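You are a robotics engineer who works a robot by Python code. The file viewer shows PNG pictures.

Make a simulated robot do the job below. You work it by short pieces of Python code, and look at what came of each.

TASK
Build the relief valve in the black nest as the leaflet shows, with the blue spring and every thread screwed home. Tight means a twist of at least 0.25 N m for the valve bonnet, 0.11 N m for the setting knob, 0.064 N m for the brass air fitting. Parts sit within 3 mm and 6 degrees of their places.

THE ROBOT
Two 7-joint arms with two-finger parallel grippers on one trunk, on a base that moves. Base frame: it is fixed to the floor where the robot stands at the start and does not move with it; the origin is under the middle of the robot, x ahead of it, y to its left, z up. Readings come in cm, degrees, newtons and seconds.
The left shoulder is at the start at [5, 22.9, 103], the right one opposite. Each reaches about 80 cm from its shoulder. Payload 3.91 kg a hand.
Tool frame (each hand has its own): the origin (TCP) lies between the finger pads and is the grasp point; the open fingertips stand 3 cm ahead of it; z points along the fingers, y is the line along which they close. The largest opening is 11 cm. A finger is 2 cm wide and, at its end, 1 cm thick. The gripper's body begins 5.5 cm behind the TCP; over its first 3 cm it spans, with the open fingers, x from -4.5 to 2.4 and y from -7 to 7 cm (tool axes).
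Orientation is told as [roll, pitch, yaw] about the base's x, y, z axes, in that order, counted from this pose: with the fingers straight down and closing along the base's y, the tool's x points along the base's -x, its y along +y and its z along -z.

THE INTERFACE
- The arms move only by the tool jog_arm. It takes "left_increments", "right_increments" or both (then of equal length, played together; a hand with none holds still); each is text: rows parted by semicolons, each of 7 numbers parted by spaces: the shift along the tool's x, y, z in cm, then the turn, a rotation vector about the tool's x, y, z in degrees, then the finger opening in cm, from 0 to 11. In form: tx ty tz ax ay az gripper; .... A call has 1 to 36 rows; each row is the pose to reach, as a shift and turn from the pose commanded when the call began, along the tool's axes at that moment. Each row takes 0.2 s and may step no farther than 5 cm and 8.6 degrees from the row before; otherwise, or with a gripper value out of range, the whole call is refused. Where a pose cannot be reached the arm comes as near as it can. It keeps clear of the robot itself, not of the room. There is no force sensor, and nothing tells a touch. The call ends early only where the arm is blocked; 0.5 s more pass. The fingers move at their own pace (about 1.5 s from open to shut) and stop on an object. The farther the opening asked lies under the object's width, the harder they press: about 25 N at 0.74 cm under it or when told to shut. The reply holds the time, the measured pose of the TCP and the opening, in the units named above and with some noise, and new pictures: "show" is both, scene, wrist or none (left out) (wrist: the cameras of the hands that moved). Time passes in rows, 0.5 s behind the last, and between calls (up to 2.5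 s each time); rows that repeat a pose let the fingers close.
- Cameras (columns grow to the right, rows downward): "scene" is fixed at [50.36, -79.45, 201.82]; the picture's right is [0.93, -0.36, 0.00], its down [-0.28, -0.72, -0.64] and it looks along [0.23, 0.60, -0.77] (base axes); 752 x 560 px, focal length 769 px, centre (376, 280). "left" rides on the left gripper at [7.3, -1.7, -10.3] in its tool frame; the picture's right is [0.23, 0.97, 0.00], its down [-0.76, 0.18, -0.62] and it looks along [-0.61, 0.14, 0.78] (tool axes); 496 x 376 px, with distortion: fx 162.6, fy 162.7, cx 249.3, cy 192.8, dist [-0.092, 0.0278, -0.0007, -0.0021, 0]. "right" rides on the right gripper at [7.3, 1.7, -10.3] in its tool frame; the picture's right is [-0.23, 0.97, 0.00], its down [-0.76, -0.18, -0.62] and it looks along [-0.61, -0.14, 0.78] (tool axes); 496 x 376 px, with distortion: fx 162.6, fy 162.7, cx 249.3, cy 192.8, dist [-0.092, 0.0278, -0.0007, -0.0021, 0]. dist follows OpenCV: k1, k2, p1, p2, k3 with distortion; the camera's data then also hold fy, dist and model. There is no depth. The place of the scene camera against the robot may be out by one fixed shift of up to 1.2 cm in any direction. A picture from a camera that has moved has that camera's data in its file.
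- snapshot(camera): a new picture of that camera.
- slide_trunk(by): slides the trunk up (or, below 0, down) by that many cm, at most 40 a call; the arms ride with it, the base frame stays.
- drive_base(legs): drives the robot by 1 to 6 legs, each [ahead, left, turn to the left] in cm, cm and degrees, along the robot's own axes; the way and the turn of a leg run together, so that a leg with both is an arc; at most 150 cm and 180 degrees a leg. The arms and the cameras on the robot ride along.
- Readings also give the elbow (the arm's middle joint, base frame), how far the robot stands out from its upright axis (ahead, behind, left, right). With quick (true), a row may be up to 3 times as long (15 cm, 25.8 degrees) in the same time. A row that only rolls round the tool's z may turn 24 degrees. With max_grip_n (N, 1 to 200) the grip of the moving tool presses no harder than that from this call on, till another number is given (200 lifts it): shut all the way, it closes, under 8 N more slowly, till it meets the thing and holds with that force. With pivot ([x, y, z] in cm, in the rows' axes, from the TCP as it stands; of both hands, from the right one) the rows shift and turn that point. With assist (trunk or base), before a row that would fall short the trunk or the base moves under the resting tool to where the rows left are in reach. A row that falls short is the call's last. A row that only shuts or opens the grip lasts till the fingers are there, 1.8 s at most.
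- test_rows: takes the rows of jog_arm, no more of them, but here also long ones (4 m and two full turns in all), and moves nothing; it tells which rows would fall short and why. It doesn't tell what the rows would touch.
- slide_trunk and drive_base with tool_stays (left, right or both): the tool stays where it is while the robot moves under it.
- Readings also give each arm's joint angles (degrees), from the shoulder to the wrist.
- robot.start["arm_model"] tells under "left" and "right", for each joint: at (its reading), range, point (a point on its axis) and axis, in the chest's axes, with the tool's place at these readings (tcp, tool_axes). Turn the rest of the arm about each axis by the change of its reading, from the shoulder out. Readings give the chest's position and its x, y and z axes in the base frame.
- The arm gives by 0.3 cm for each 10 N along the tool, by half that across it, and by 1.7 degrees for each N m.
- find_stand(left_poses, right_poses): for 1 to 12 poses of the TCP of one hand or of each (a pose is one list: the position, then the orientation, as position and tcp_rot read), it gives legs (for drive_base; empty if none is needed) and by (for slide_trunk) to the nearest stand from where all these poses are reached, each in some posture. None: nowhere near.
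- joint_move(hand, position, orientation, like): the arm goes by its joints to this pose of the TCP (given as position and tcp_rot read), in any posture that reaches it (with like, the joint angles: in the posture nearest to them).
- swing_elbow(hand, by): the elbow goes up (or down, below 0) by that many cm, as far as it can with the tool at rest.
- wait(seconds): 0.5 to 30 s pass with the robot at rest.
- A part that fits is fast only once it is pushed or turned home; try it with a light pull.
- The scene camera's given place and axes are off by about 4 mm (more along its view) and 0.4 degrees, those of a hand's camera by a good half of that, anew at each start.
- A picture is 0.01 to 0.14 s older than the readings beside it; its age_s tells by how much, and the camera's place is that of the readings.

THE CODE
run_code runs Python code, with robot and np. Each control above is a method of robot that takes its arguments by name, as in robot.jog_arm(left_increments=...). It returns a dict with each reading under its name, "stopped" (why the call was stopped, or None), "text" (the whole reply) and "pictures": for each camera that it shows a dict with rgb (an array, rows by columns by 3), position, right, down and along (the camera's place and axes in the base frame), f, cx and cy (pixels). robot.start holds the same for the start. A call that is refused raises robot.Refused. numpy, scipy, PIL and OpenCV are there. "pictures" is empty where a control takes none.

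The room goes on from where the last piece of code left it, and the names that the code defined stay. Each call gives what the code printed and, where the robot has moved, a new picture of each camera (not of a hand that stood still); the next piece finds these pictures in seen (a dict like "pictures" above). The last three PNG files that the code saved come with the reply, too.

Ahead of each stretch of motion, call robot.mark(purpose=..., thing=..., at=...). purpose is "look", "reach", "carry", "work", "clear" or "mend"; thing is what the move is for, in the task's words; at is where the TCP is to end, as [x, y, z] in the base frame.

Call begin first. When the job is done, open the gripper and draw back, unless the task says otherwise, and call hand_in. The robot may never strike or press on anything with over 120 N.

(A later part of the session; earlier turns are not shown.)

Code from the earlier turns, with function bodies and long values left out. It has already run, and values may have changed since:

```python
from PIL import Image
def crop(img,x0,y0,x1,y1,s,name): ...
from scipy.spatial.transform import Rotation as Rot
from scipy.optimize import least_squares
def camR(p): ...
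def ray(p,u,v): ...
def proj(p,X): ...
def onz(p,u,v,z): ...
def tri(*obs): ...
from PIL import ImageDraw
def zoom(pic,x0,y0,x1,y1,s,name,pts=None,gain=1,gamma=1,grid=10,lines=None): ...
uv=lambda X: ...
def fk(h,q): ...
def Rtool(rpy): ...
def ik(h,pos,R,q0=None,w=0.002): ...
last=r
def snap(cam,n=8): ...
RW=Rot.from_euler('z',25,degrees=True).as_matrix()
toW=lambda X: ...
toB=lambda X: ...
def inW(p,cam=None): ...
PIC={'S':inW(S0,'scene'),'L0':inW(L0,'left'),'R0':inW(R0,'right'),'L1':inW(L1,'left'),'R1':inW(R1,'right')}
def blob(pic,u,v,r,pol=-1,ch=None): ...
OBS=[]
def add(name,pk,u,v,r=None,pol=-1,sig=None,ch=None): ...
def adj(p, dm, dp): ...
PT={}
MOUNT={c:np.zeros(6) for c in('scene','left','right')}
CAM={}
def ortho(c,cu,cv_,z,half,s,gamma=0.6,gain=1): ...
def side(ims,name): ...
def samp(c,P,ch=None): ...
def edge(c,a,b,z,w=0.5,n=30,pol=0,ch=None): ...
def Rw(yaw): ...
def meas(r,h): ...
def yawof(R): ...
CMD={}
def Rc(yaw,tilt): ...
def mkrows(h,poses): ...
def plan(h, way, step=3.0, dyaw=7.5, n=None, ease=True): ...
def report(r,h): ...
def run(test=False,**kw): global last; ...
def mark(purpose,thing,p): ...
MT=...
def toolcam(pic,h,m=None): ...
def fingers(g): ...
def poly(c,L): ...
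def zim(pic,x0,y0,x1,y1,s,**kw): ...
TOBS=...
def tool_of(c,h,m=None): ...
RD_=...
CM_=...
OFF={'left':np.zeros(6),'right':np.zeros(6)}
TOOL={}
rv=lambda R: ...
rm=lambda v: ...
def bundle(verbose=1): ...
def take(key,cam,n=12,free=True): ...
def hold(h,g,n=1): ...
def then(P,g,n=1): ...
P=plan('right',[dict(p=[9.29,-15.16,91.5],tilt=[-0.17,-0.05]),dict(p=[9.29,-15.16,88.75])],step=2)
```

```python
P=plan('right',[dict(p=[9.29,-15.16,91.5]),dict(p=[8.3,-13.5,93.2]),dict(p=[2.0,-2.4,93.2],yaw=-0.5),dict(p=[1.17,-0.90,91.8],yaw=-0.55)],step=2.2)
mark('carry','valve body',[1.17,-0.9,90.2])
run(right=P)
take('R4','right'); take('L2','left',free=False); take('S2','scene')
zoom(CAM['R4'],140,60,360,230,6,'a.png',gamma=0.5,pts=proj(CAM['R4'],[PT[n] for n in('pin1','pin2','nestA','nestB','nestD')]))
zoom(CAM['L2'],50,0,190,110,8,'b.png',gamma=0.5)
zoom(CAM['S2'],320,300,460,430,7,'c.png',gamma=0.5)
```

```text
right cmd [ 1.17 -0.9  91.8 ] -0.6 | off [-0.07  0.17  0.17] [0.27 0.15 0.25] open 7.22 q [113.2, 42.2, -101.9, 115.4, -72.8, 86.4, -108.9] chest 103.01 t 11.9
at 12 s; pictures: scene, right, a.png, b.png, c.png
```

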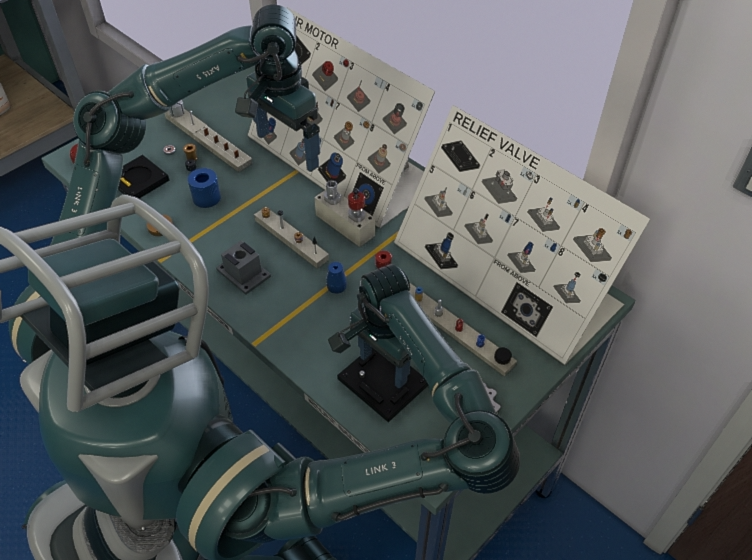

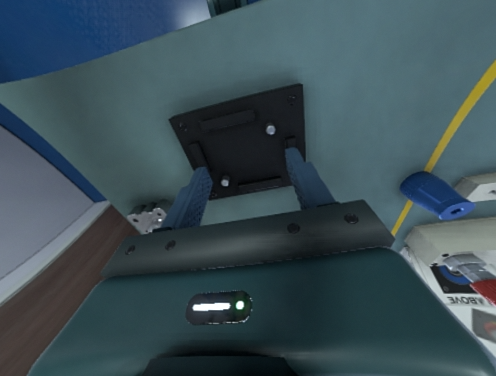

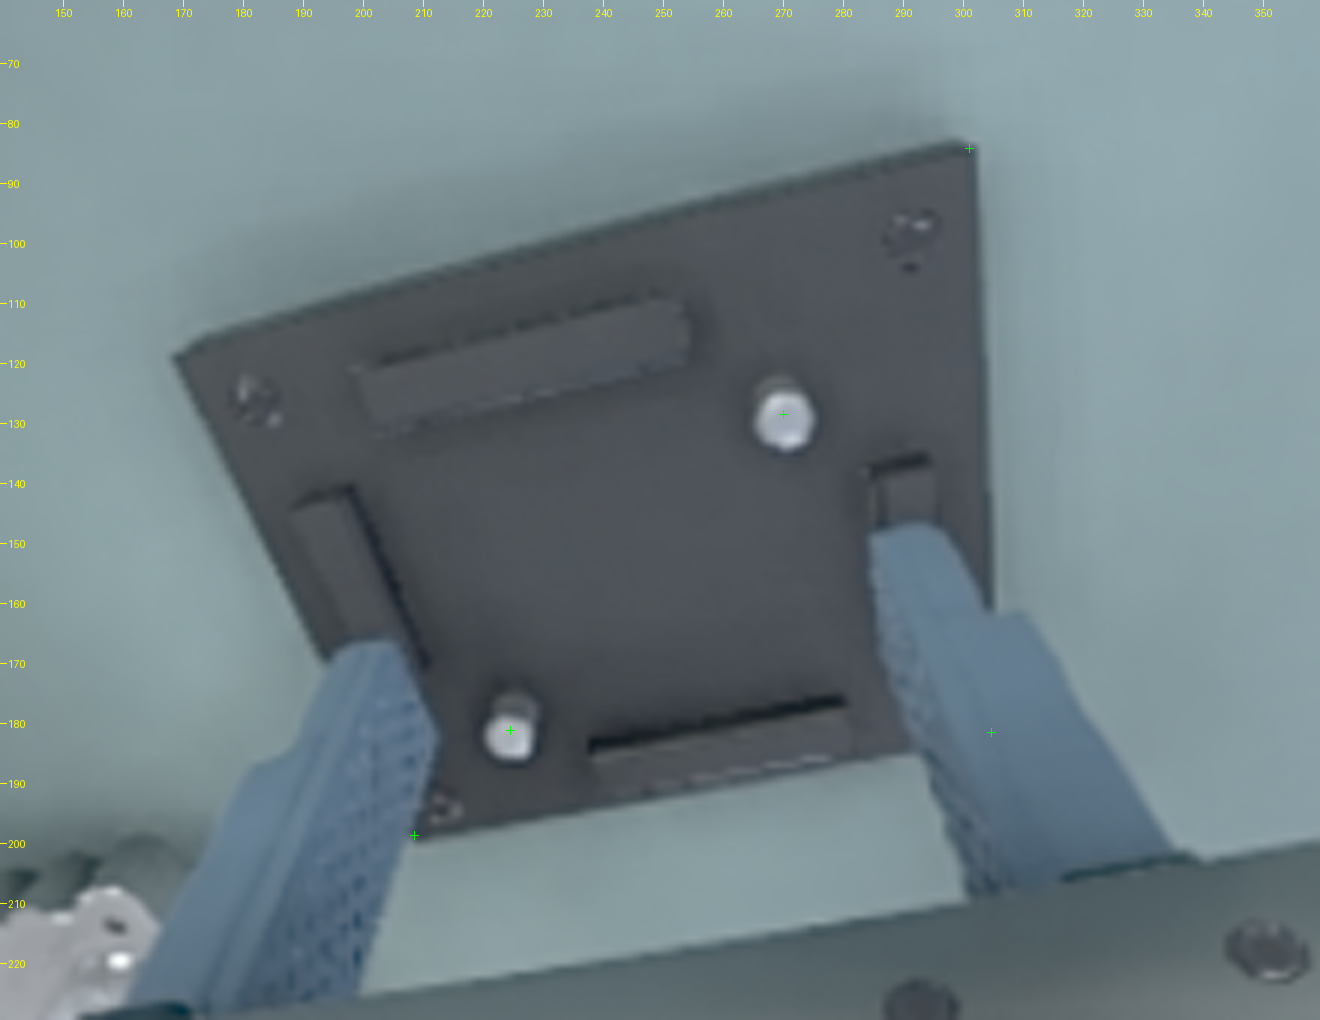

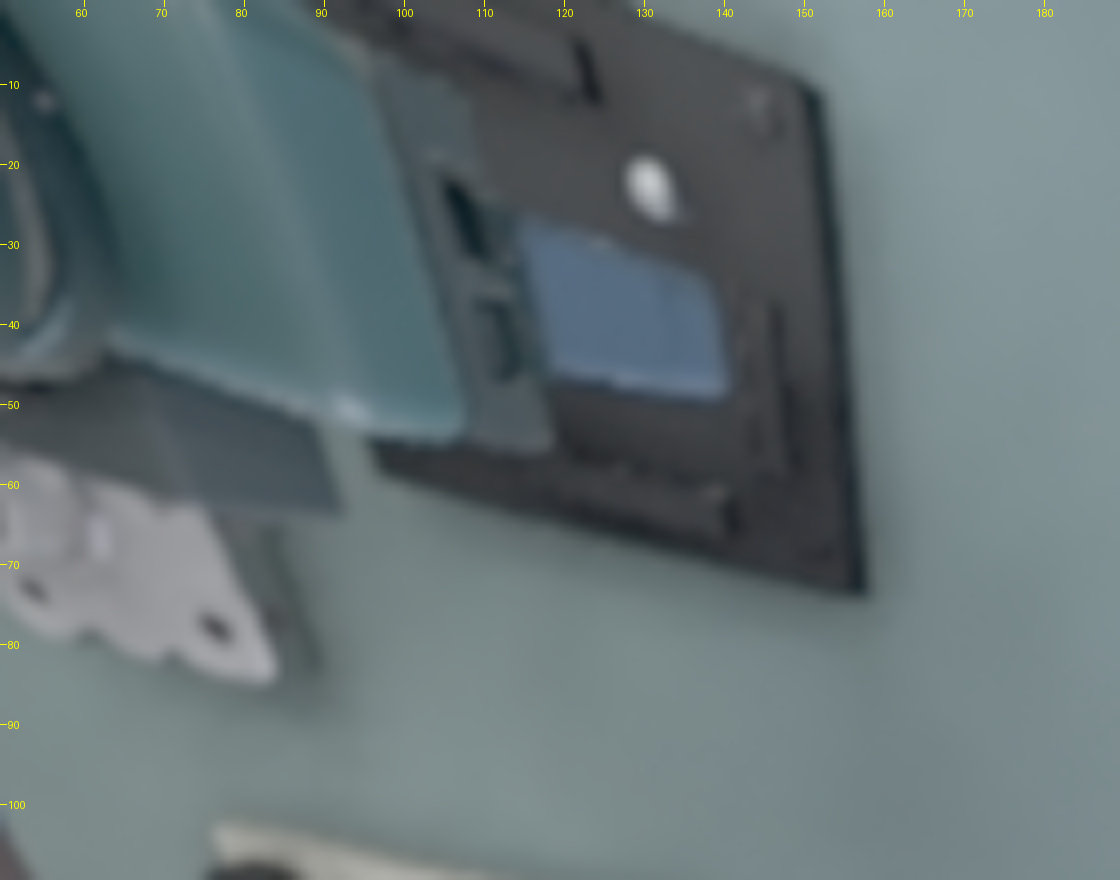

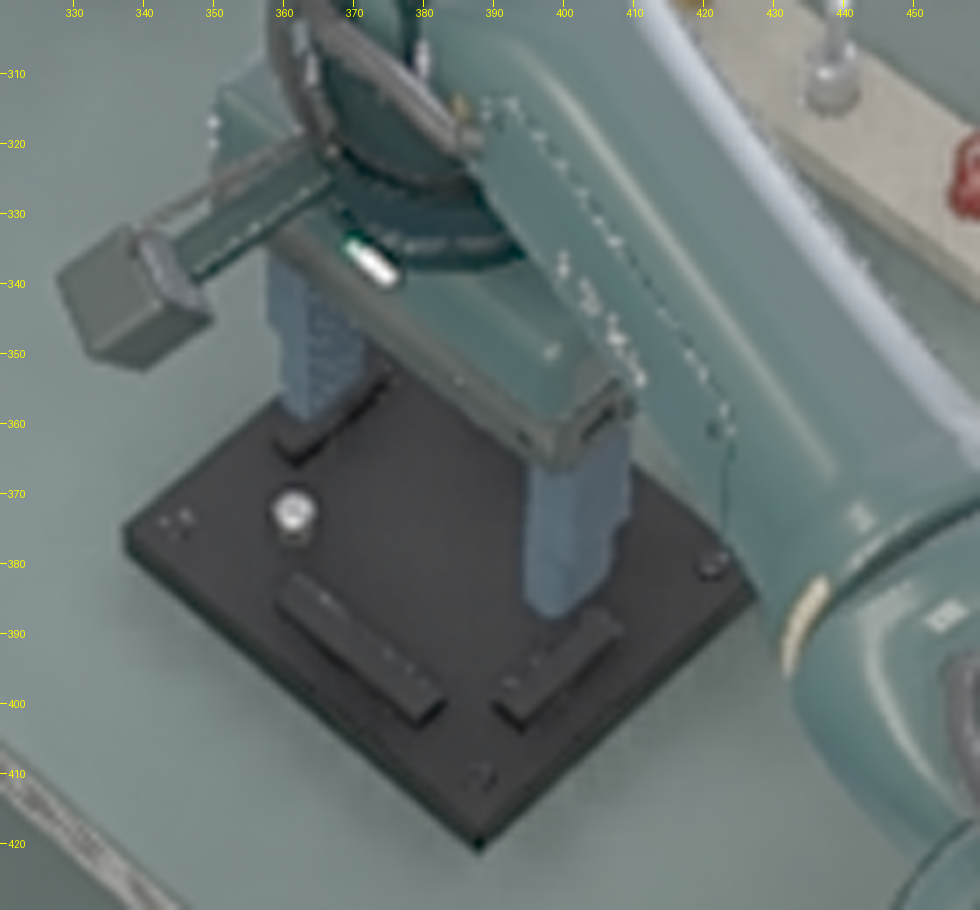

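```python
zoom(CAM['R4'],110,185,200,245,12,'a.png',gamma=0.7,pts=proj(CAM['R4'],[PT[n] for n in('port1','port2','hA','hB','hC','hD','bore')]))
side([zim(PIC['L1'],0,15,110,100,7,gamma=0.5),zim(PIC['L2'],0,15,110,100,7,gamma=0.5)],'b.png')
zoom(PIC['R3'],170,120,330,215,9,'c.png',gamma=0.45)
```

```text
at 12 s; pictures: a.png, b.png, c.png
```

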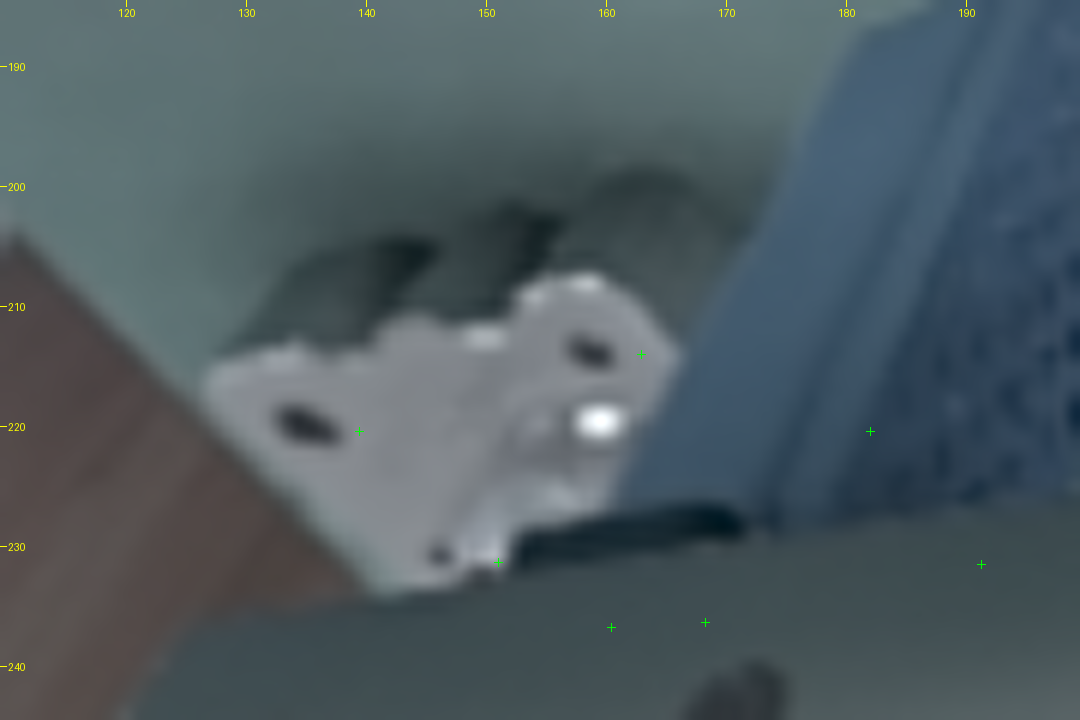

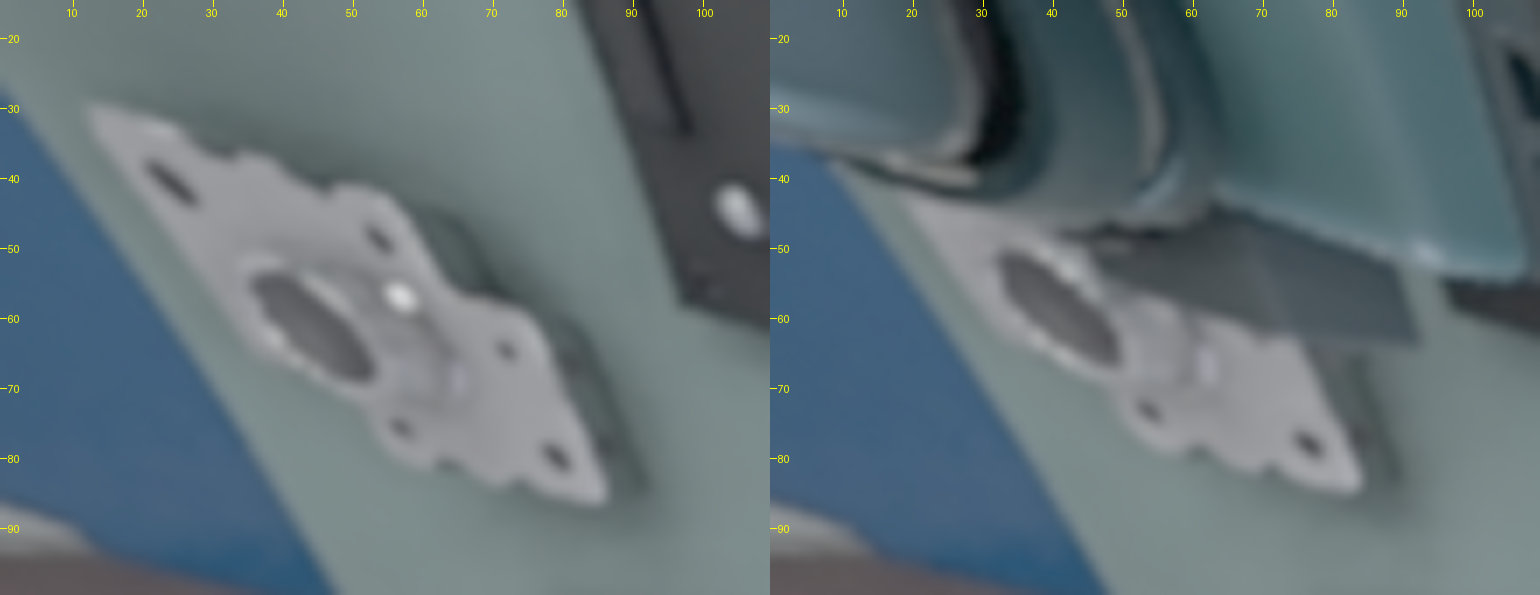

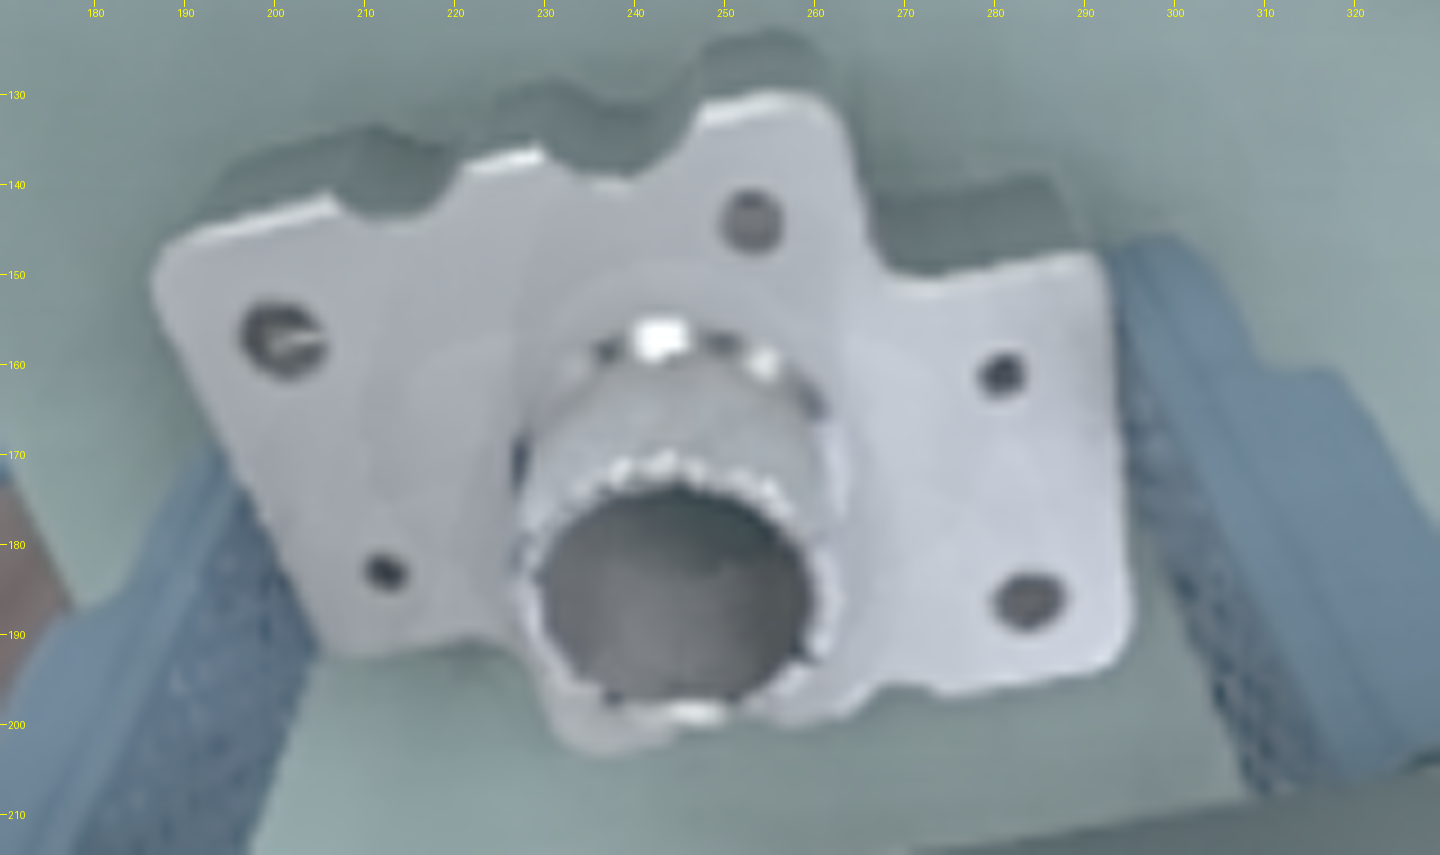

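```python
add('pin1','R4',270.2,129.3,7,1); add('pin2','R4',224.6,182,6,1); add('nestD','R4',302,83.8); add('nestC','R4',168.3,119); add('nestC','S',387.7,418.6); add('nestC','R1',220.3,93)
add('pin1','L2',130.3,22.8,4,1); add('nestA','L2',155.5,74); add('fit2','L2',161,132,None); OBS.pop(); add('bonnet','L2',218,113.5,3,-1); add('redcap','L2',206,147,3,-1); add('bush','L2',379.6,166.3); OBS.pop()
bundle()
BN=['port1','port2','hA','hB','hC','hD','bore']
c0=(PT['port1']+PT['port2']+PT['hA']+PT['hC']+PT['hB']+PT['hD'])/6
BM={n:rm([0,0,-4.2])@(PT[n]-c0) for n in BN}
for a,b in(('port1','port2'),('hA','hC'),('hB','hD')):
    m=(BM[a]-BM[b])/2; m[2]=0; BM[a]=m; BM[b]=-m
BM['bore']=np.array([0,0,BM['bore'][2]]); print(c0,BM)
def bodyfit(obs,x0,free=(0,1,5)):
    x0=np.array(x0,float); fr=list(free)
    def f(y):
        x=x0.copy(); x[fr]=y
        return np.concatenate([proj(c,x[:3]+rm(x[3:])@BM[n])[0]-[u,v] for c,n,u,v in obs])
    s=least_squares(f,x0[fr]); x=x0.copy(); x[fr]=s.x; print('body',x,'res',np.round(s.fun,1)); return x
ob=[(CAM['R4'],'port2',*blob(CAM['R4'],135,220,3.5)),(CAM['R4'],'hB',*blob(CAM['R4'],158.6,213.8,2.5)),(CAM['R4'],'hC',146.2,230.7),(CAM['L2'],'port1',*blob(CAM['L2'],76.5,78,3.2)),(CAM['L2'],'hD',*blob(CAM['L2'],53.5,73.2,2.3)),(CAM['L2'],'bore',41.2,58.7)]
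xb=bodyfit(ob,[*c0,0,0,4.2])
```

```text
scene [ 0.392  0.15   1.204  0.216 -0.392 -0.12 ] 
left [-0.26   0.018 -0.313  0.226 -0.021  0.141] [ 0.057 -0.07  -0.062  0.036 -0.004 -0.026]
right [ 0.363 -0.135  0.245  0.351  0.235  0.108] [-0.071  0.092 -0.024  0.184  0.082  0.124]
L0 tool [-17.686  36.706 119.472] [  0.03   -0.056 -24.965] -cmd  dp [-0.051  0.023  0.031  0.048  0.012 -0.002]
L1 tool [  8.172  27.641 119.46 ] [ 0.042 -0.004 -0.131] -cmd [ 0.058 -0.072 -0.063] dp [ 0.081  0.051  0.148 -0.03  -0.002 -0.   ]
L2 tool [  7.992  27.727 119.487] [ 0.01  -0.129 -0.092] -cmd  dp [0.043 0.086 0.149 0.005 0.009 0.064]
R0 tool [-37.45   12.607 112.385] [  0.156   0.027 -25.133] -cmd  dp [-0.027 -0.043  0.017 -0.017 -0.029 -0.062]
R1 tool [  0.412  -2.454 112.348] [ 0.164  0.048 -0.182] -cmd [ 0.018  0.034 -0.042] dp [-0.027  0.014  0.071 -0.129  0.01  -0.026]
R2 tool [  8.841 -15.048  94.439] [0.184 0.069 4.304] -cmd [-0.119  0.082 -0.061] dp [-0.016  0.032 -0.003  0.003  0.049  0.005]
R4 tool [ 1.072 -0.728 91.837] [ 0.069  0.082 -0.325] -cmd [-0.098  0.172  0.037] dp [ 0.016 -0.054 -0.16   0.019 -0.01  -0.087]
bearing [12.23  76.007 85.17 ] []
bonnet [10.746 20.639 90.206] []
bore [  9.115 -15.049  88.777] []
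bush [14.266 70.456 87.499] []
fit1 [18.566 11.467 88.68 ] []
fit2 [18.603  6.499 88.551] []
g1 [-1.906 39.844 85.469] []
g2 [-1.999 32.445 85.541] []
g3 [ 2.569 32.398 85.518] []
hA [  8.53  -12.006  86.825] []
hB [  6.77  -14.038  86.806] []
hC [  9.786 -18.143  86.842] []
hD [ 11.514 -16.107  86.821] []
house [ 8.605 58.096 90.415] []
nestA [ 6.204  5.222 86.135] []
nestB [ 6.13  -7.067 86.094] []
nestC [-4.144 -6.993 85.988] []
nestD [-4.008  5.409 85.767] []
pin1 [-1.211  2.071 87.09 ] []
pin2 [ 3.341 -3.778 87.135] []
poptip [18.672  1.524 89.58 ] []
port1 [ 11.12  -11.826  86.834] []
port2 [  7.192 -18.327  86.845] []
redcap [21.191 17.998 86.826] []
tapeL [-9.252 50.712 84.563] []
tapeR [-9.516 21.779 84.63 ] []
[  9.152 -15.075  86.829] {'port1': array([2.197, 3.098, 0.   ]), 'port2': array([-2.197, -3.098, -0.   ]), 'hA': array([-0.401,  3.106,  0.   ]), 'hB': array([-2.29 ,  1.205,  0.   ]), 'hC': array([ 0.401, -3.106, -0.   ]), 'hD': array([ 2.29 , -1.205, -0.   ]), 'bore': array([0.   , 0.   , 1.949])}
body [  8.756 -15.431  86.829   0.      0.      3.033] res [ 0.2 -0.1  0.5  0.1  0.8  0.3 -0.2 -0.2 -0.4 -0.2 -0.5 -0.1]
at 12 s; pictures: none, as the robot has not moved
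```

```python
P=plan('right',[dict(p=[2.2,-2.8,93.6]),dict(p=[8.2,-14.3,93.8],yaw=2.9,g=5.2),dict(p=[8.86,-15.52,92.8])],step=2.8)
mark('mend','valve body',[8.86,-15.52,90.1])
run(right=P)
take('R5','right')
pr=proj(CAM['R5'],[xb[:3]+rm(xb[3:])@BM[n] for n in BN])
zoom(CAM['R5'],180,100,320,210,9,'a.png',gamma=0.7,pts=pr); print(pr)
```

```text
right cmd [  8.86 -15.52  92.8 ] 2.9 | off [-0.16  0.02 -0.01] [ 0.18 -0.15 -0.1 ] open 5.17 q [111.1, 55.9, -102.6, 98.1, -77.8, 93.2, -141.7] chest 103.22 t 13.9 
[[277.54  165.163]
 [210.943 140.41 ]
 [274.333 143.425]
 [252.143 129.535]
 [219.471 162.51 ]
 [240.559 173.269]
 [245.458 162.054]]
at 14 s; pictures: scene, right, a.png
```

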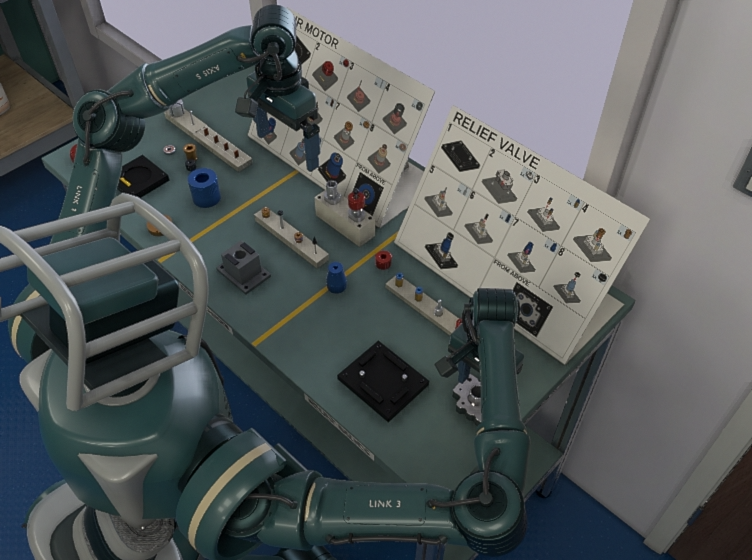

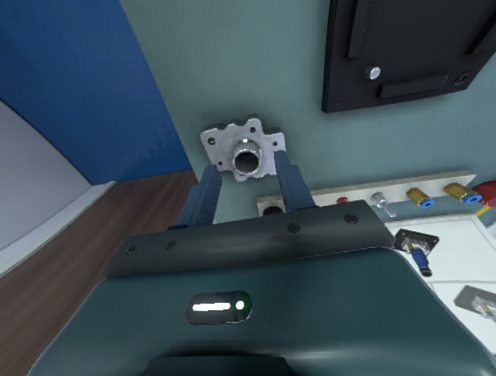

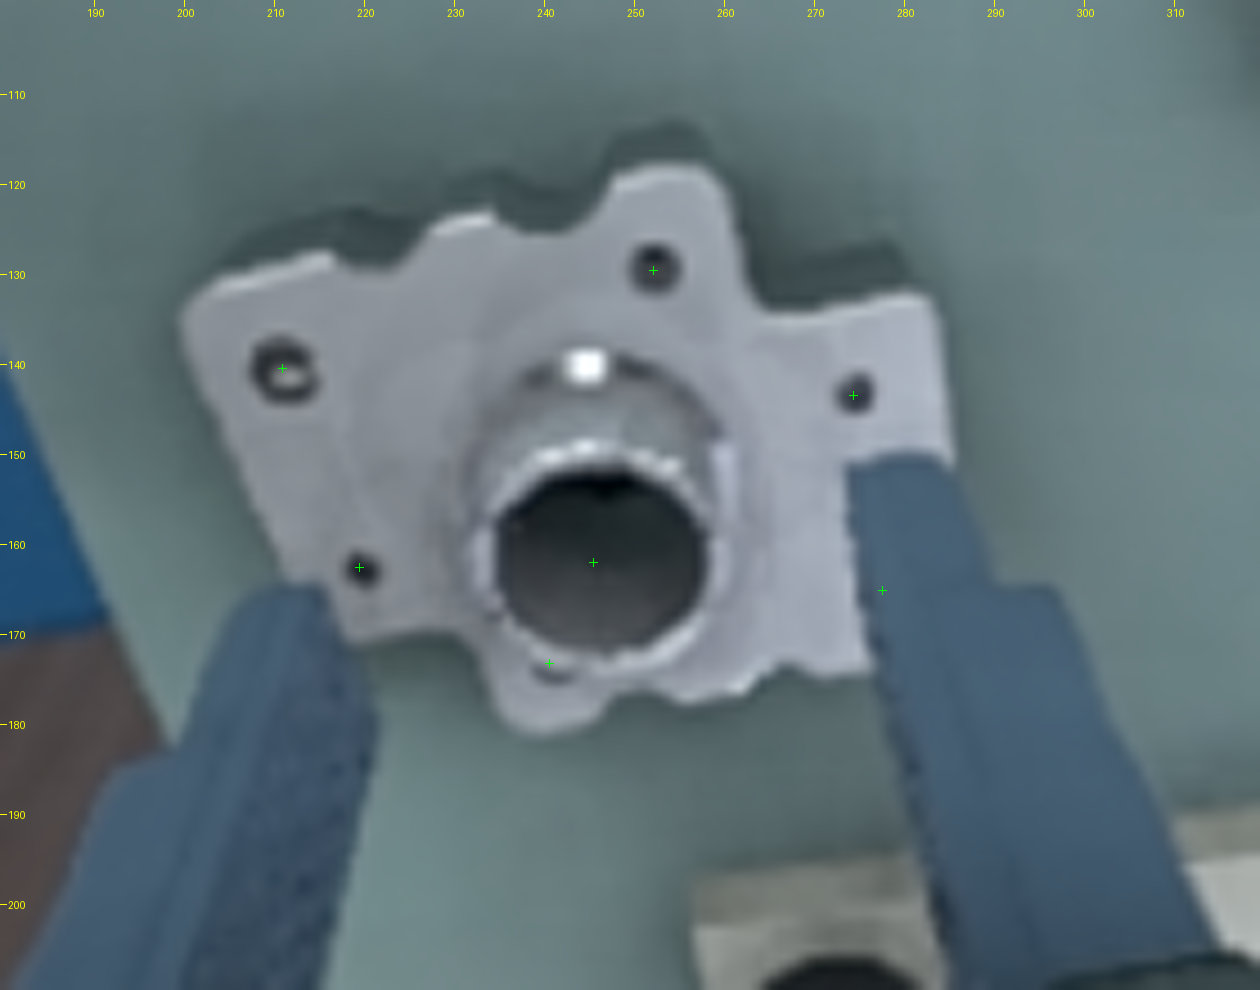

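```python
P=plan('right',[dict(p=[8.87,-15.49,90.12],g=4.2)],step=2)
mark('mend','valve body',[8.87,-15.49,90.12])
run(right=then(P,0,2))
take('R6','right',free=False)
mark('carry','valve body',[1.15,-0.95,91.6])
run(right=plan('right',[dict(p=[8.87,-15.49,91.2])],n=3))
take('R7','right')
side([zim(PIC['R6'],180,110,310,215,6,gamma=0.7),zim(PIC['R7'],180,110,310,215,6,gamma=0.7)],'a.png')
```

```text
right cmd [  8.87 -15.49  90.12] 2.9 | off [-0.18  0.1  -0.02] [ 0.18 -0.05 -0.1 ] open 2.76 q [108.2, 56.4, -103.5, 99.2, -80.0, 90.1, -141.3] chest 103.22 t 15.4 
right cmd [  8.87 -15.49  91.2 ] 2.9 | off [-0.01  0.07 -0.11] [ 0.18 -0.05 -0.1 ] open 2.76 q [109.0, 56.1, -102.8, 98.5, -79.2, 91.5, -141.6] chest 103.21 t 16.4
at 16 s; pictures: scene, right, a.png
```

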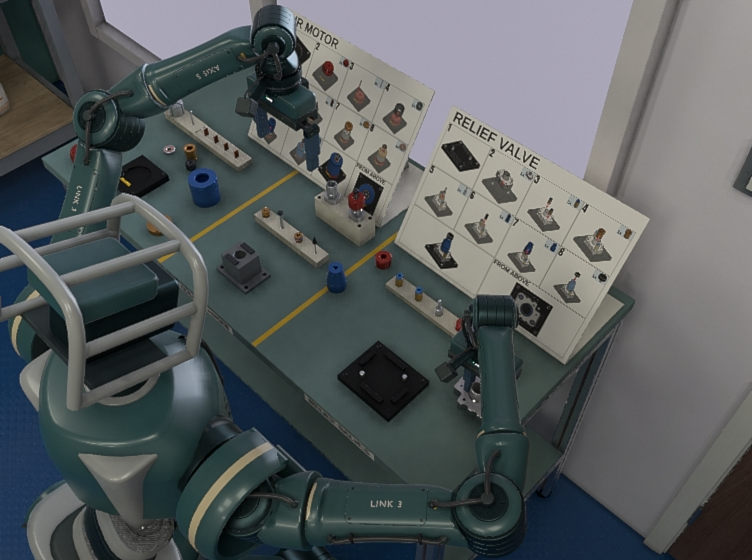

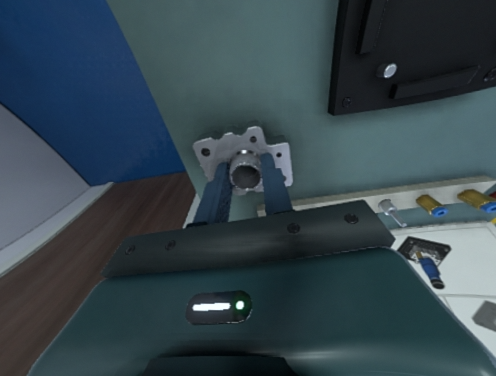

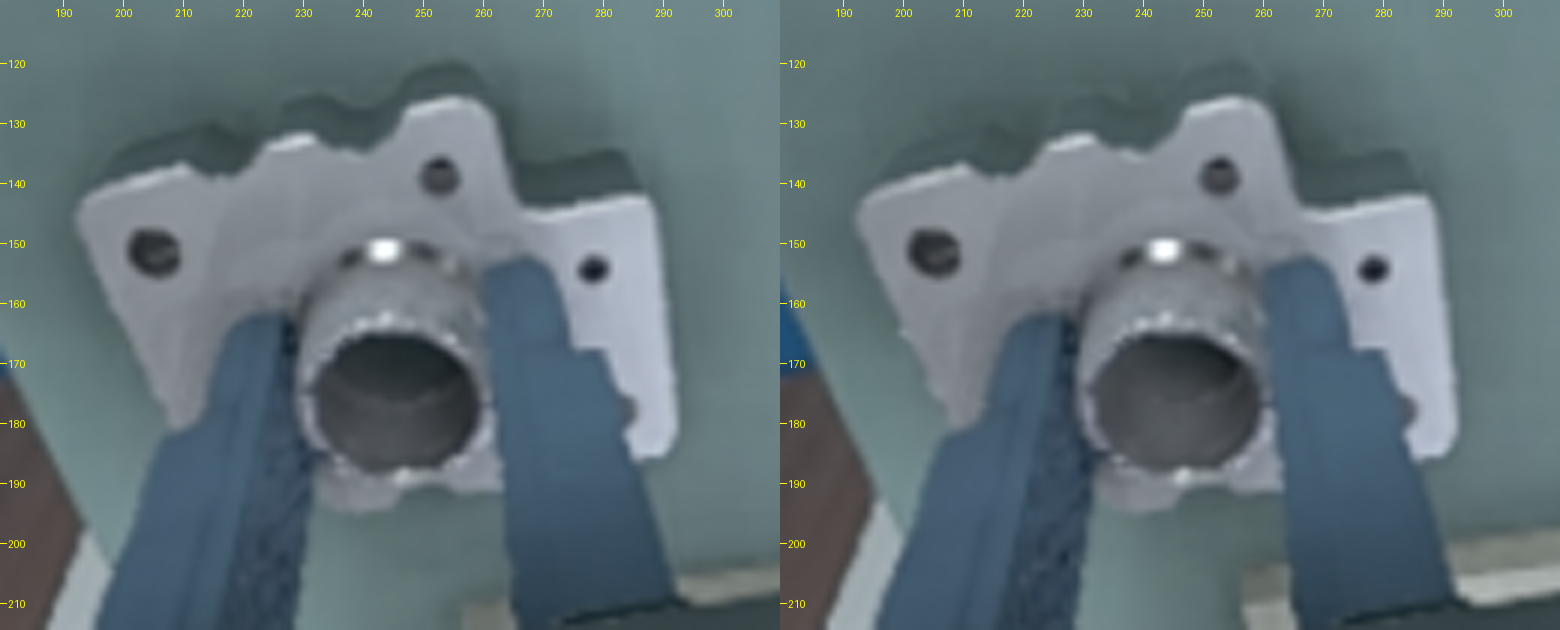

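```python
def bodyobs(c,x,names,rad={'port1':5.5,'port2':5.5,'hA':3.3,'hB':4.3,'hC':3.3,'hD':4}):
    return [(c,n,*blob(c,*proj(c,x[:3]+rm(x[3:])@BM[n])[0],rad[n])) for n in names]
c=CAM['R7']; x7=bodyfit([(c,'port2',*blob(c,205,151.5,5.5)),(c,'hB',*blob(c,252.5,138.8,4.3)),(c,'hA',*blob(c,278.3,154.2,3.3)),(c,'bore',245.3,176.7)],[8.8,-15.4,87.9,0,0,3],free=(0,1,2,5))
tp,tR=tool_of(c,'right',MOUNT['right']); print('in tool',tR.T@(x7[:3]-tp),x7[5]-yawof(tR)[2])
P=plan('right',[dict(p=[8.87,-15.49,92.8]),dict(p=[8.0,-13.8,94.2]),dict(p=[2.0,-2.4,94.2],yaw=-0.6),dict(p=[1.16,-0.97,92.9],yaw=-0.7)],step=2.0)
mark('carry','valve body',[1.16,-0.97,91.6])
run(right=P)
take('R8','right'); take('S3','scene')
zoom(CAM['R8'],150,70,330,215,7,'a.png',gamma=0.5,pts=proj(CAM['R8'],[PT[n] for n in('pin1','pin2','nestA','nestB','nestC','nestD')]))
zoom(CAM['S3'],320,300,460,430,7,'c.png',gamma=0.5)
```

```text
body [  8.783 -15.345  87.852   0.      0.      3.525] res [ 0.2 -0.2 -0.1 -0.  -0.  -0.2 -0.1  0.4]
in tool [-0.003 -0.044  3.317] 0.6450576110537196
right cmd [ 1.16 -0.97 92.9 ] -0.7 | off [0.01 0.06 0.02] [ 0.17  0.15 -0.  ] open 2.76 q [113.9, 42.3, -101.1, 114.8, -71.8, 87.6, -109.0] chest 103.1 t 19.3
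at 19 s; pictures: scene, right, a.png, c.png
```

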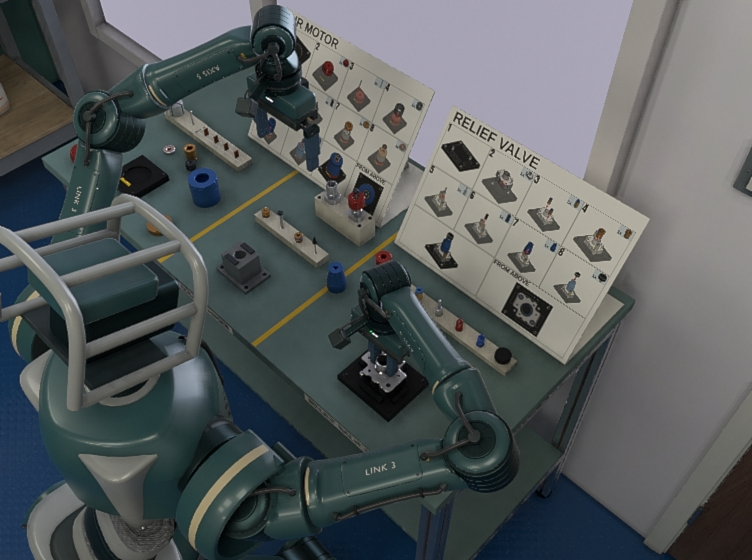

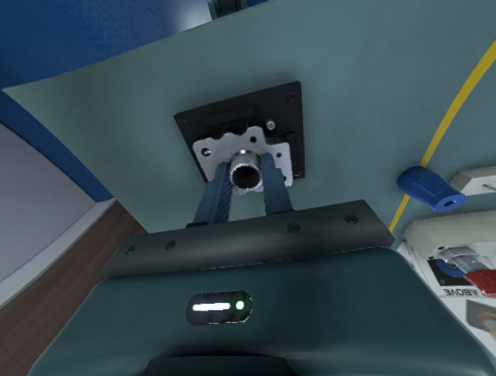

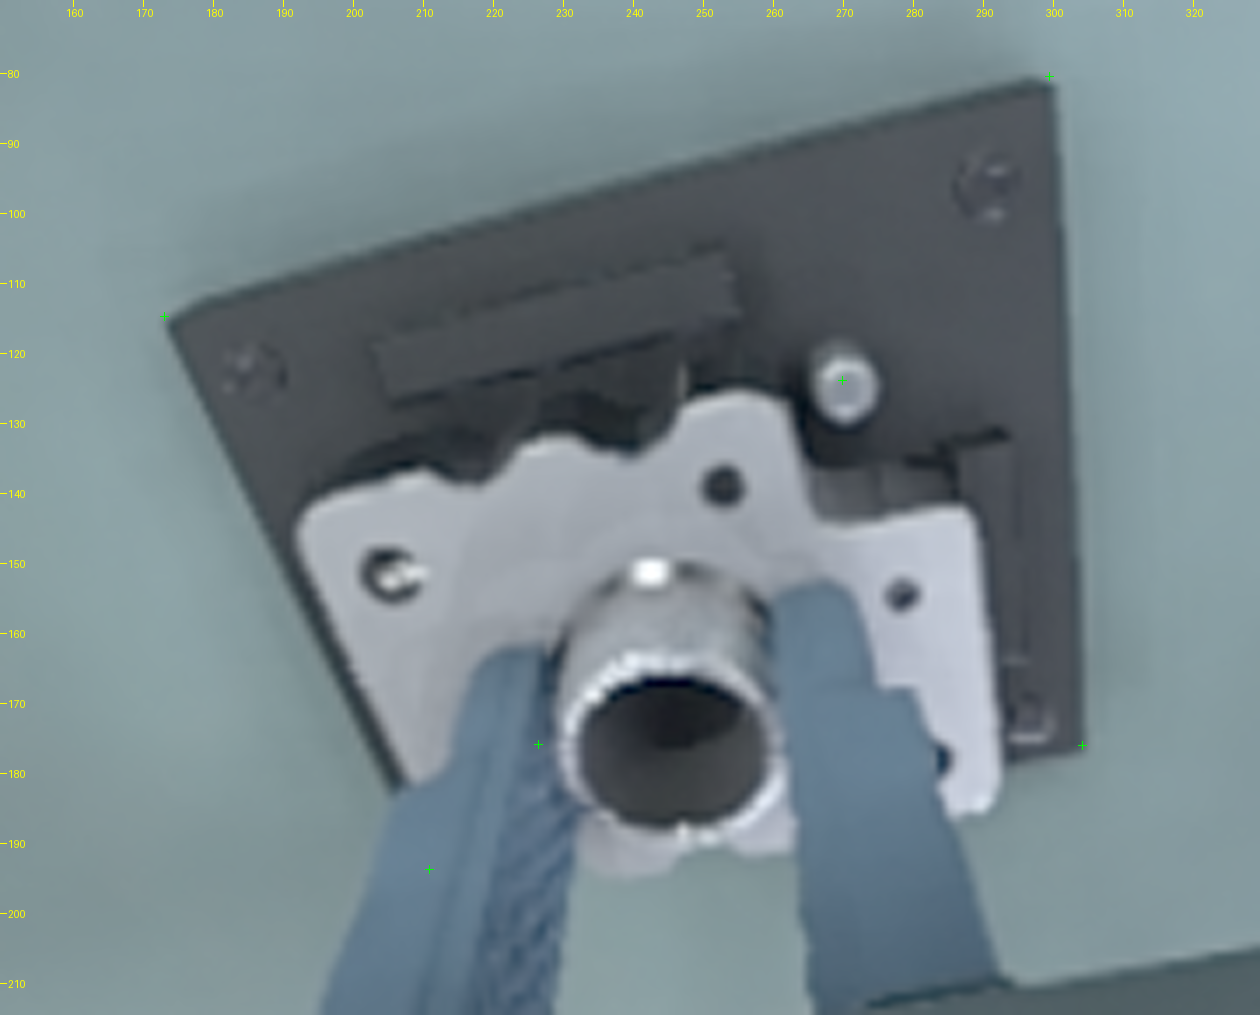

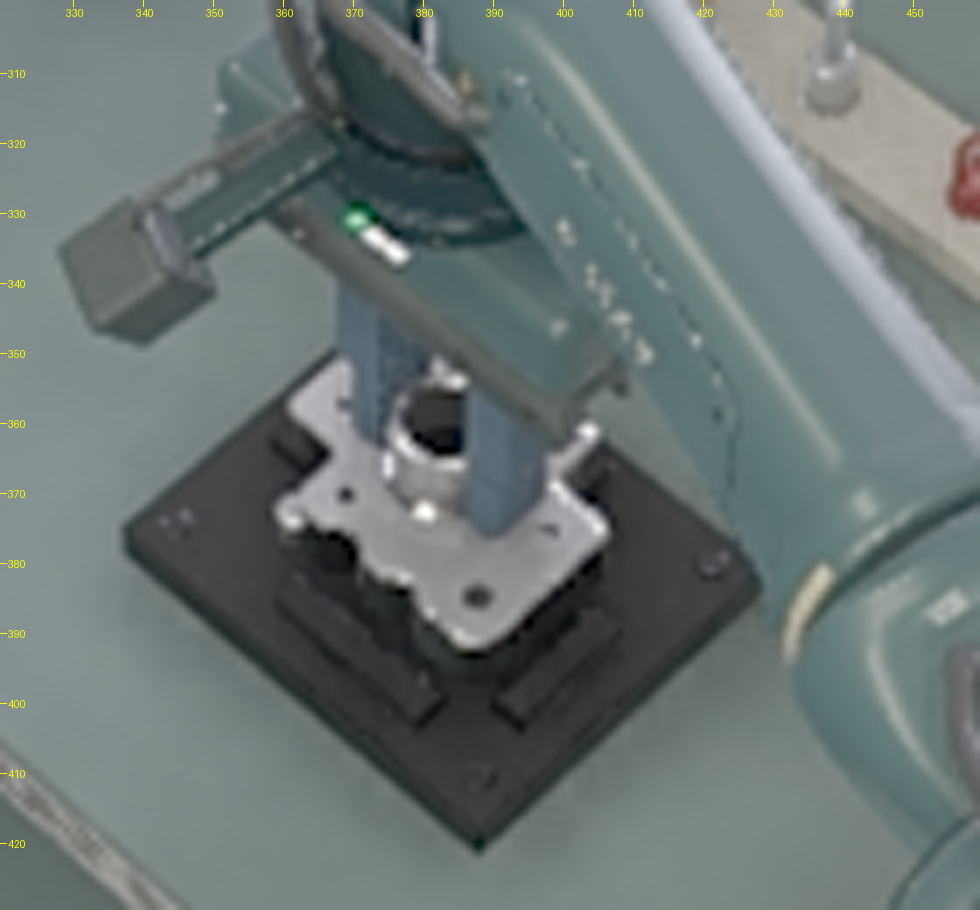

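```python
add('pin1','R8',270.1,124.9,6.5,1); add('nestC','R8',172.8,115.7); add('nestA','R8',304.2,177); add('nestD','R8',299.8,81.7); add('bonnet','R8',450,203,4.5,-1); add('bonnet','R4',456,211,4.5,-1)
add('pin2','R5',375,73.5,7,1); add('nestB','R5',326.5,112); OBS.pop()
bundle(0)
c=CAM['R8']; s=dict(CAM['S']); s['f32']=PIC['S3']['f32']
x8=bodyfit([(c,'port2',205.2,151.6),(c,'hB',*blob(c,252.6,138.8,4.3)),(c,'hA',*blob(c,278.3,154.2,3.3)),(c,'bore',245.3,176.9),(s,'port2',*blob(s,387.6,384.7,3)),(s,'hB',*blob(s,368.8,370.2,2.3))],[1,-.9,89.6,0,0,0],free=(0,1,2,5))
print('nest centre',(PT['pin1']+PT['pin2'])/2,(PT['nestA']+PT['nestB']+PT['nestC']+PT['nestD'])/4, TOOL['R8'][0],yawof(TOOL['R8'][1]))
zf=(PT['nestA'][2]+PT['nestB'][2])/2
for k in('S','R4','R8'):
    print(k)
    for nm,a,b,z in [('nestFar',(6.13,-6.6),(6.2,2.5),zf),('nestL',(-3.5,5.4),(0,5.3),zf),('nestR',(-3.7,-7.0),(0.5,-7.05),zf)]:
        if k=='R8' and nm=='nestFar': continue
        print('  ',nm,edge(CAM[k],a,b,z,0.4))
im=ortho(CAM['R4'],1.06,-0.85,zf+0.6,7,70,0.8,2.5); d=ImageDraw.Draw(im)
q=[x8[:2]+(rm([0,0,x8[5]])@[a,b,0])[:2] for a,b in[(3.25,4.17),(3.25,-4.17),(-3.25,-4.17),(-3.25,4.17),(3.25,4.17)]]
d.line([im.T(*a) for a in q],fill=(255,0,255)); im.save('a.png')
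```

```text
body [ 1.138 -0.899 89.618  0.     0.    -0.166] res [ 0.1 -0.1  0.  -0.   0.1 -0.2 -0.1  0.2  0.   0.1  0.  -0. ]
nest centre [ 1.071 -0.861 87.1  ] [ 1.058 -0.878 85.999] [ 1.143 -0.857 92.904] [ 0.022  0.057 -0.641]
S
   nestFar (array([ 6.207, -2.05 ]), np.float64(89.77829334045252), np.float64(0.015197806371382655))
   nestL (array([-1.751,  5.306]), np.float64(-0.3224260146012384), np.float64(0.018251710707894667))
   nestR (array([-1.604, -7.353]), np.float64(-2.9976667421841645), np.float64(0.11407303304517274))
R4
   nestFar (array([ 6.21, -2.05]), np.float64(89.57941929759393), np.float64(0.029798937984110156))
   nestL (array([-1.75 ,  5.336]), np.float64(-0.0960812361692648), np.float64(0.00897896469232334))
   nestR (array([-1.6  , -7.036]), np.float64(-0.6933251245755636), np.float64(0.012618563306040059))
R8
   nestL (array([-1.75 ,  5.335]), np.float64(-0.8865988205436197), np.float64(0.008485684543412678))
   nestR (array([-1.599, -6.979]), np.float64(3.818903848004188), np.float64(0.11559150436707719))
at 19 s; pictures: a.png
```

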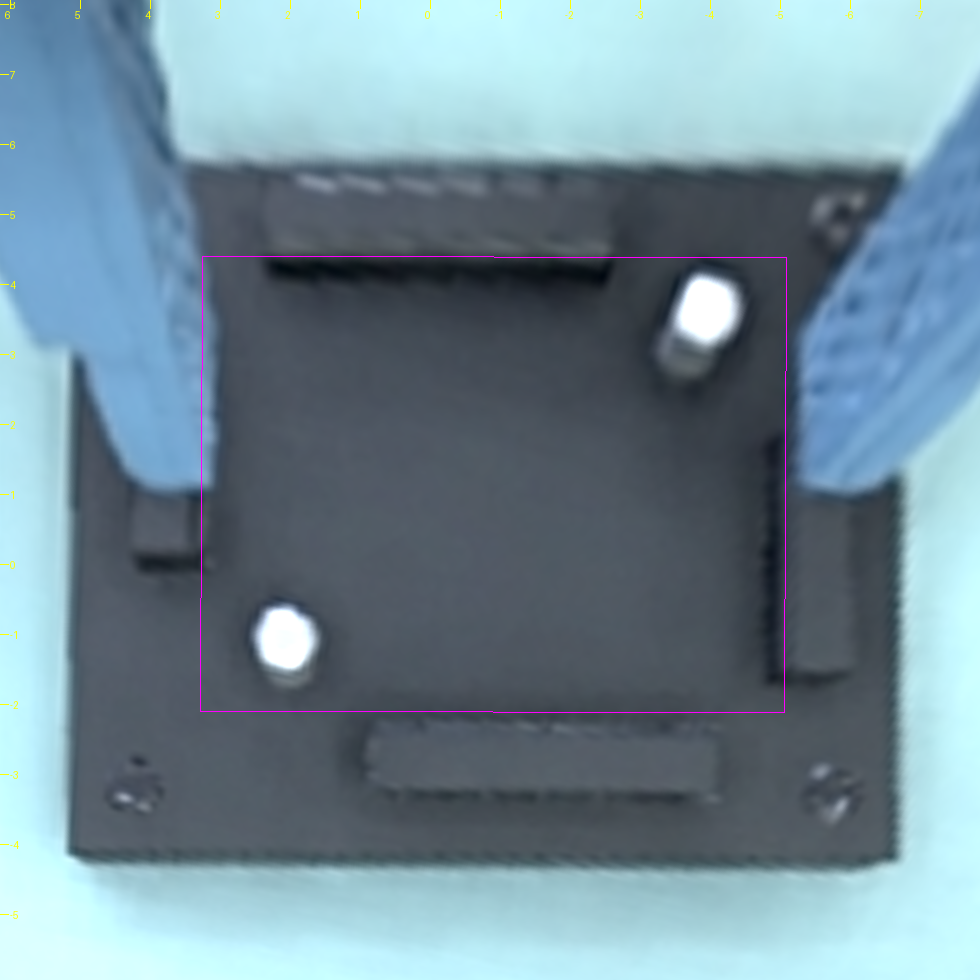

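```python
mark('carry','valve body',[1.09,-0.935,91.45])
run(right=plan('right',[dict(p=[1.09,-0.935,92.5],yaw=-0.95),dict(p=[1.09,-0.935,91.42])],n=5))
take('R9','right',free=False); take('S4','scene')
zoom(CAM['R9'],150,70,330,215,7,'a.png',gamma=0.5,pts=proj(CAM['R9'],[PT[n] for n in('pin1','pin2','nestA','nestB','nestC','nestD')]))
zoom(CAM['S4'],320,300,460,430,7,'c.png',gamma=0.5)
```

```text
right cmd [ 1.09 -0.94 91.42] -0.9 | off [-0.02  0.09  0.04] [0.07 0.05 0.15] open 2.76 q [112.4, 42.2, -101.9, 115.7, -73.7, 86.2, -108.1] chest 103.1 t 20.4
at 20 s; pictures: scene, right, a.png, c.png
```

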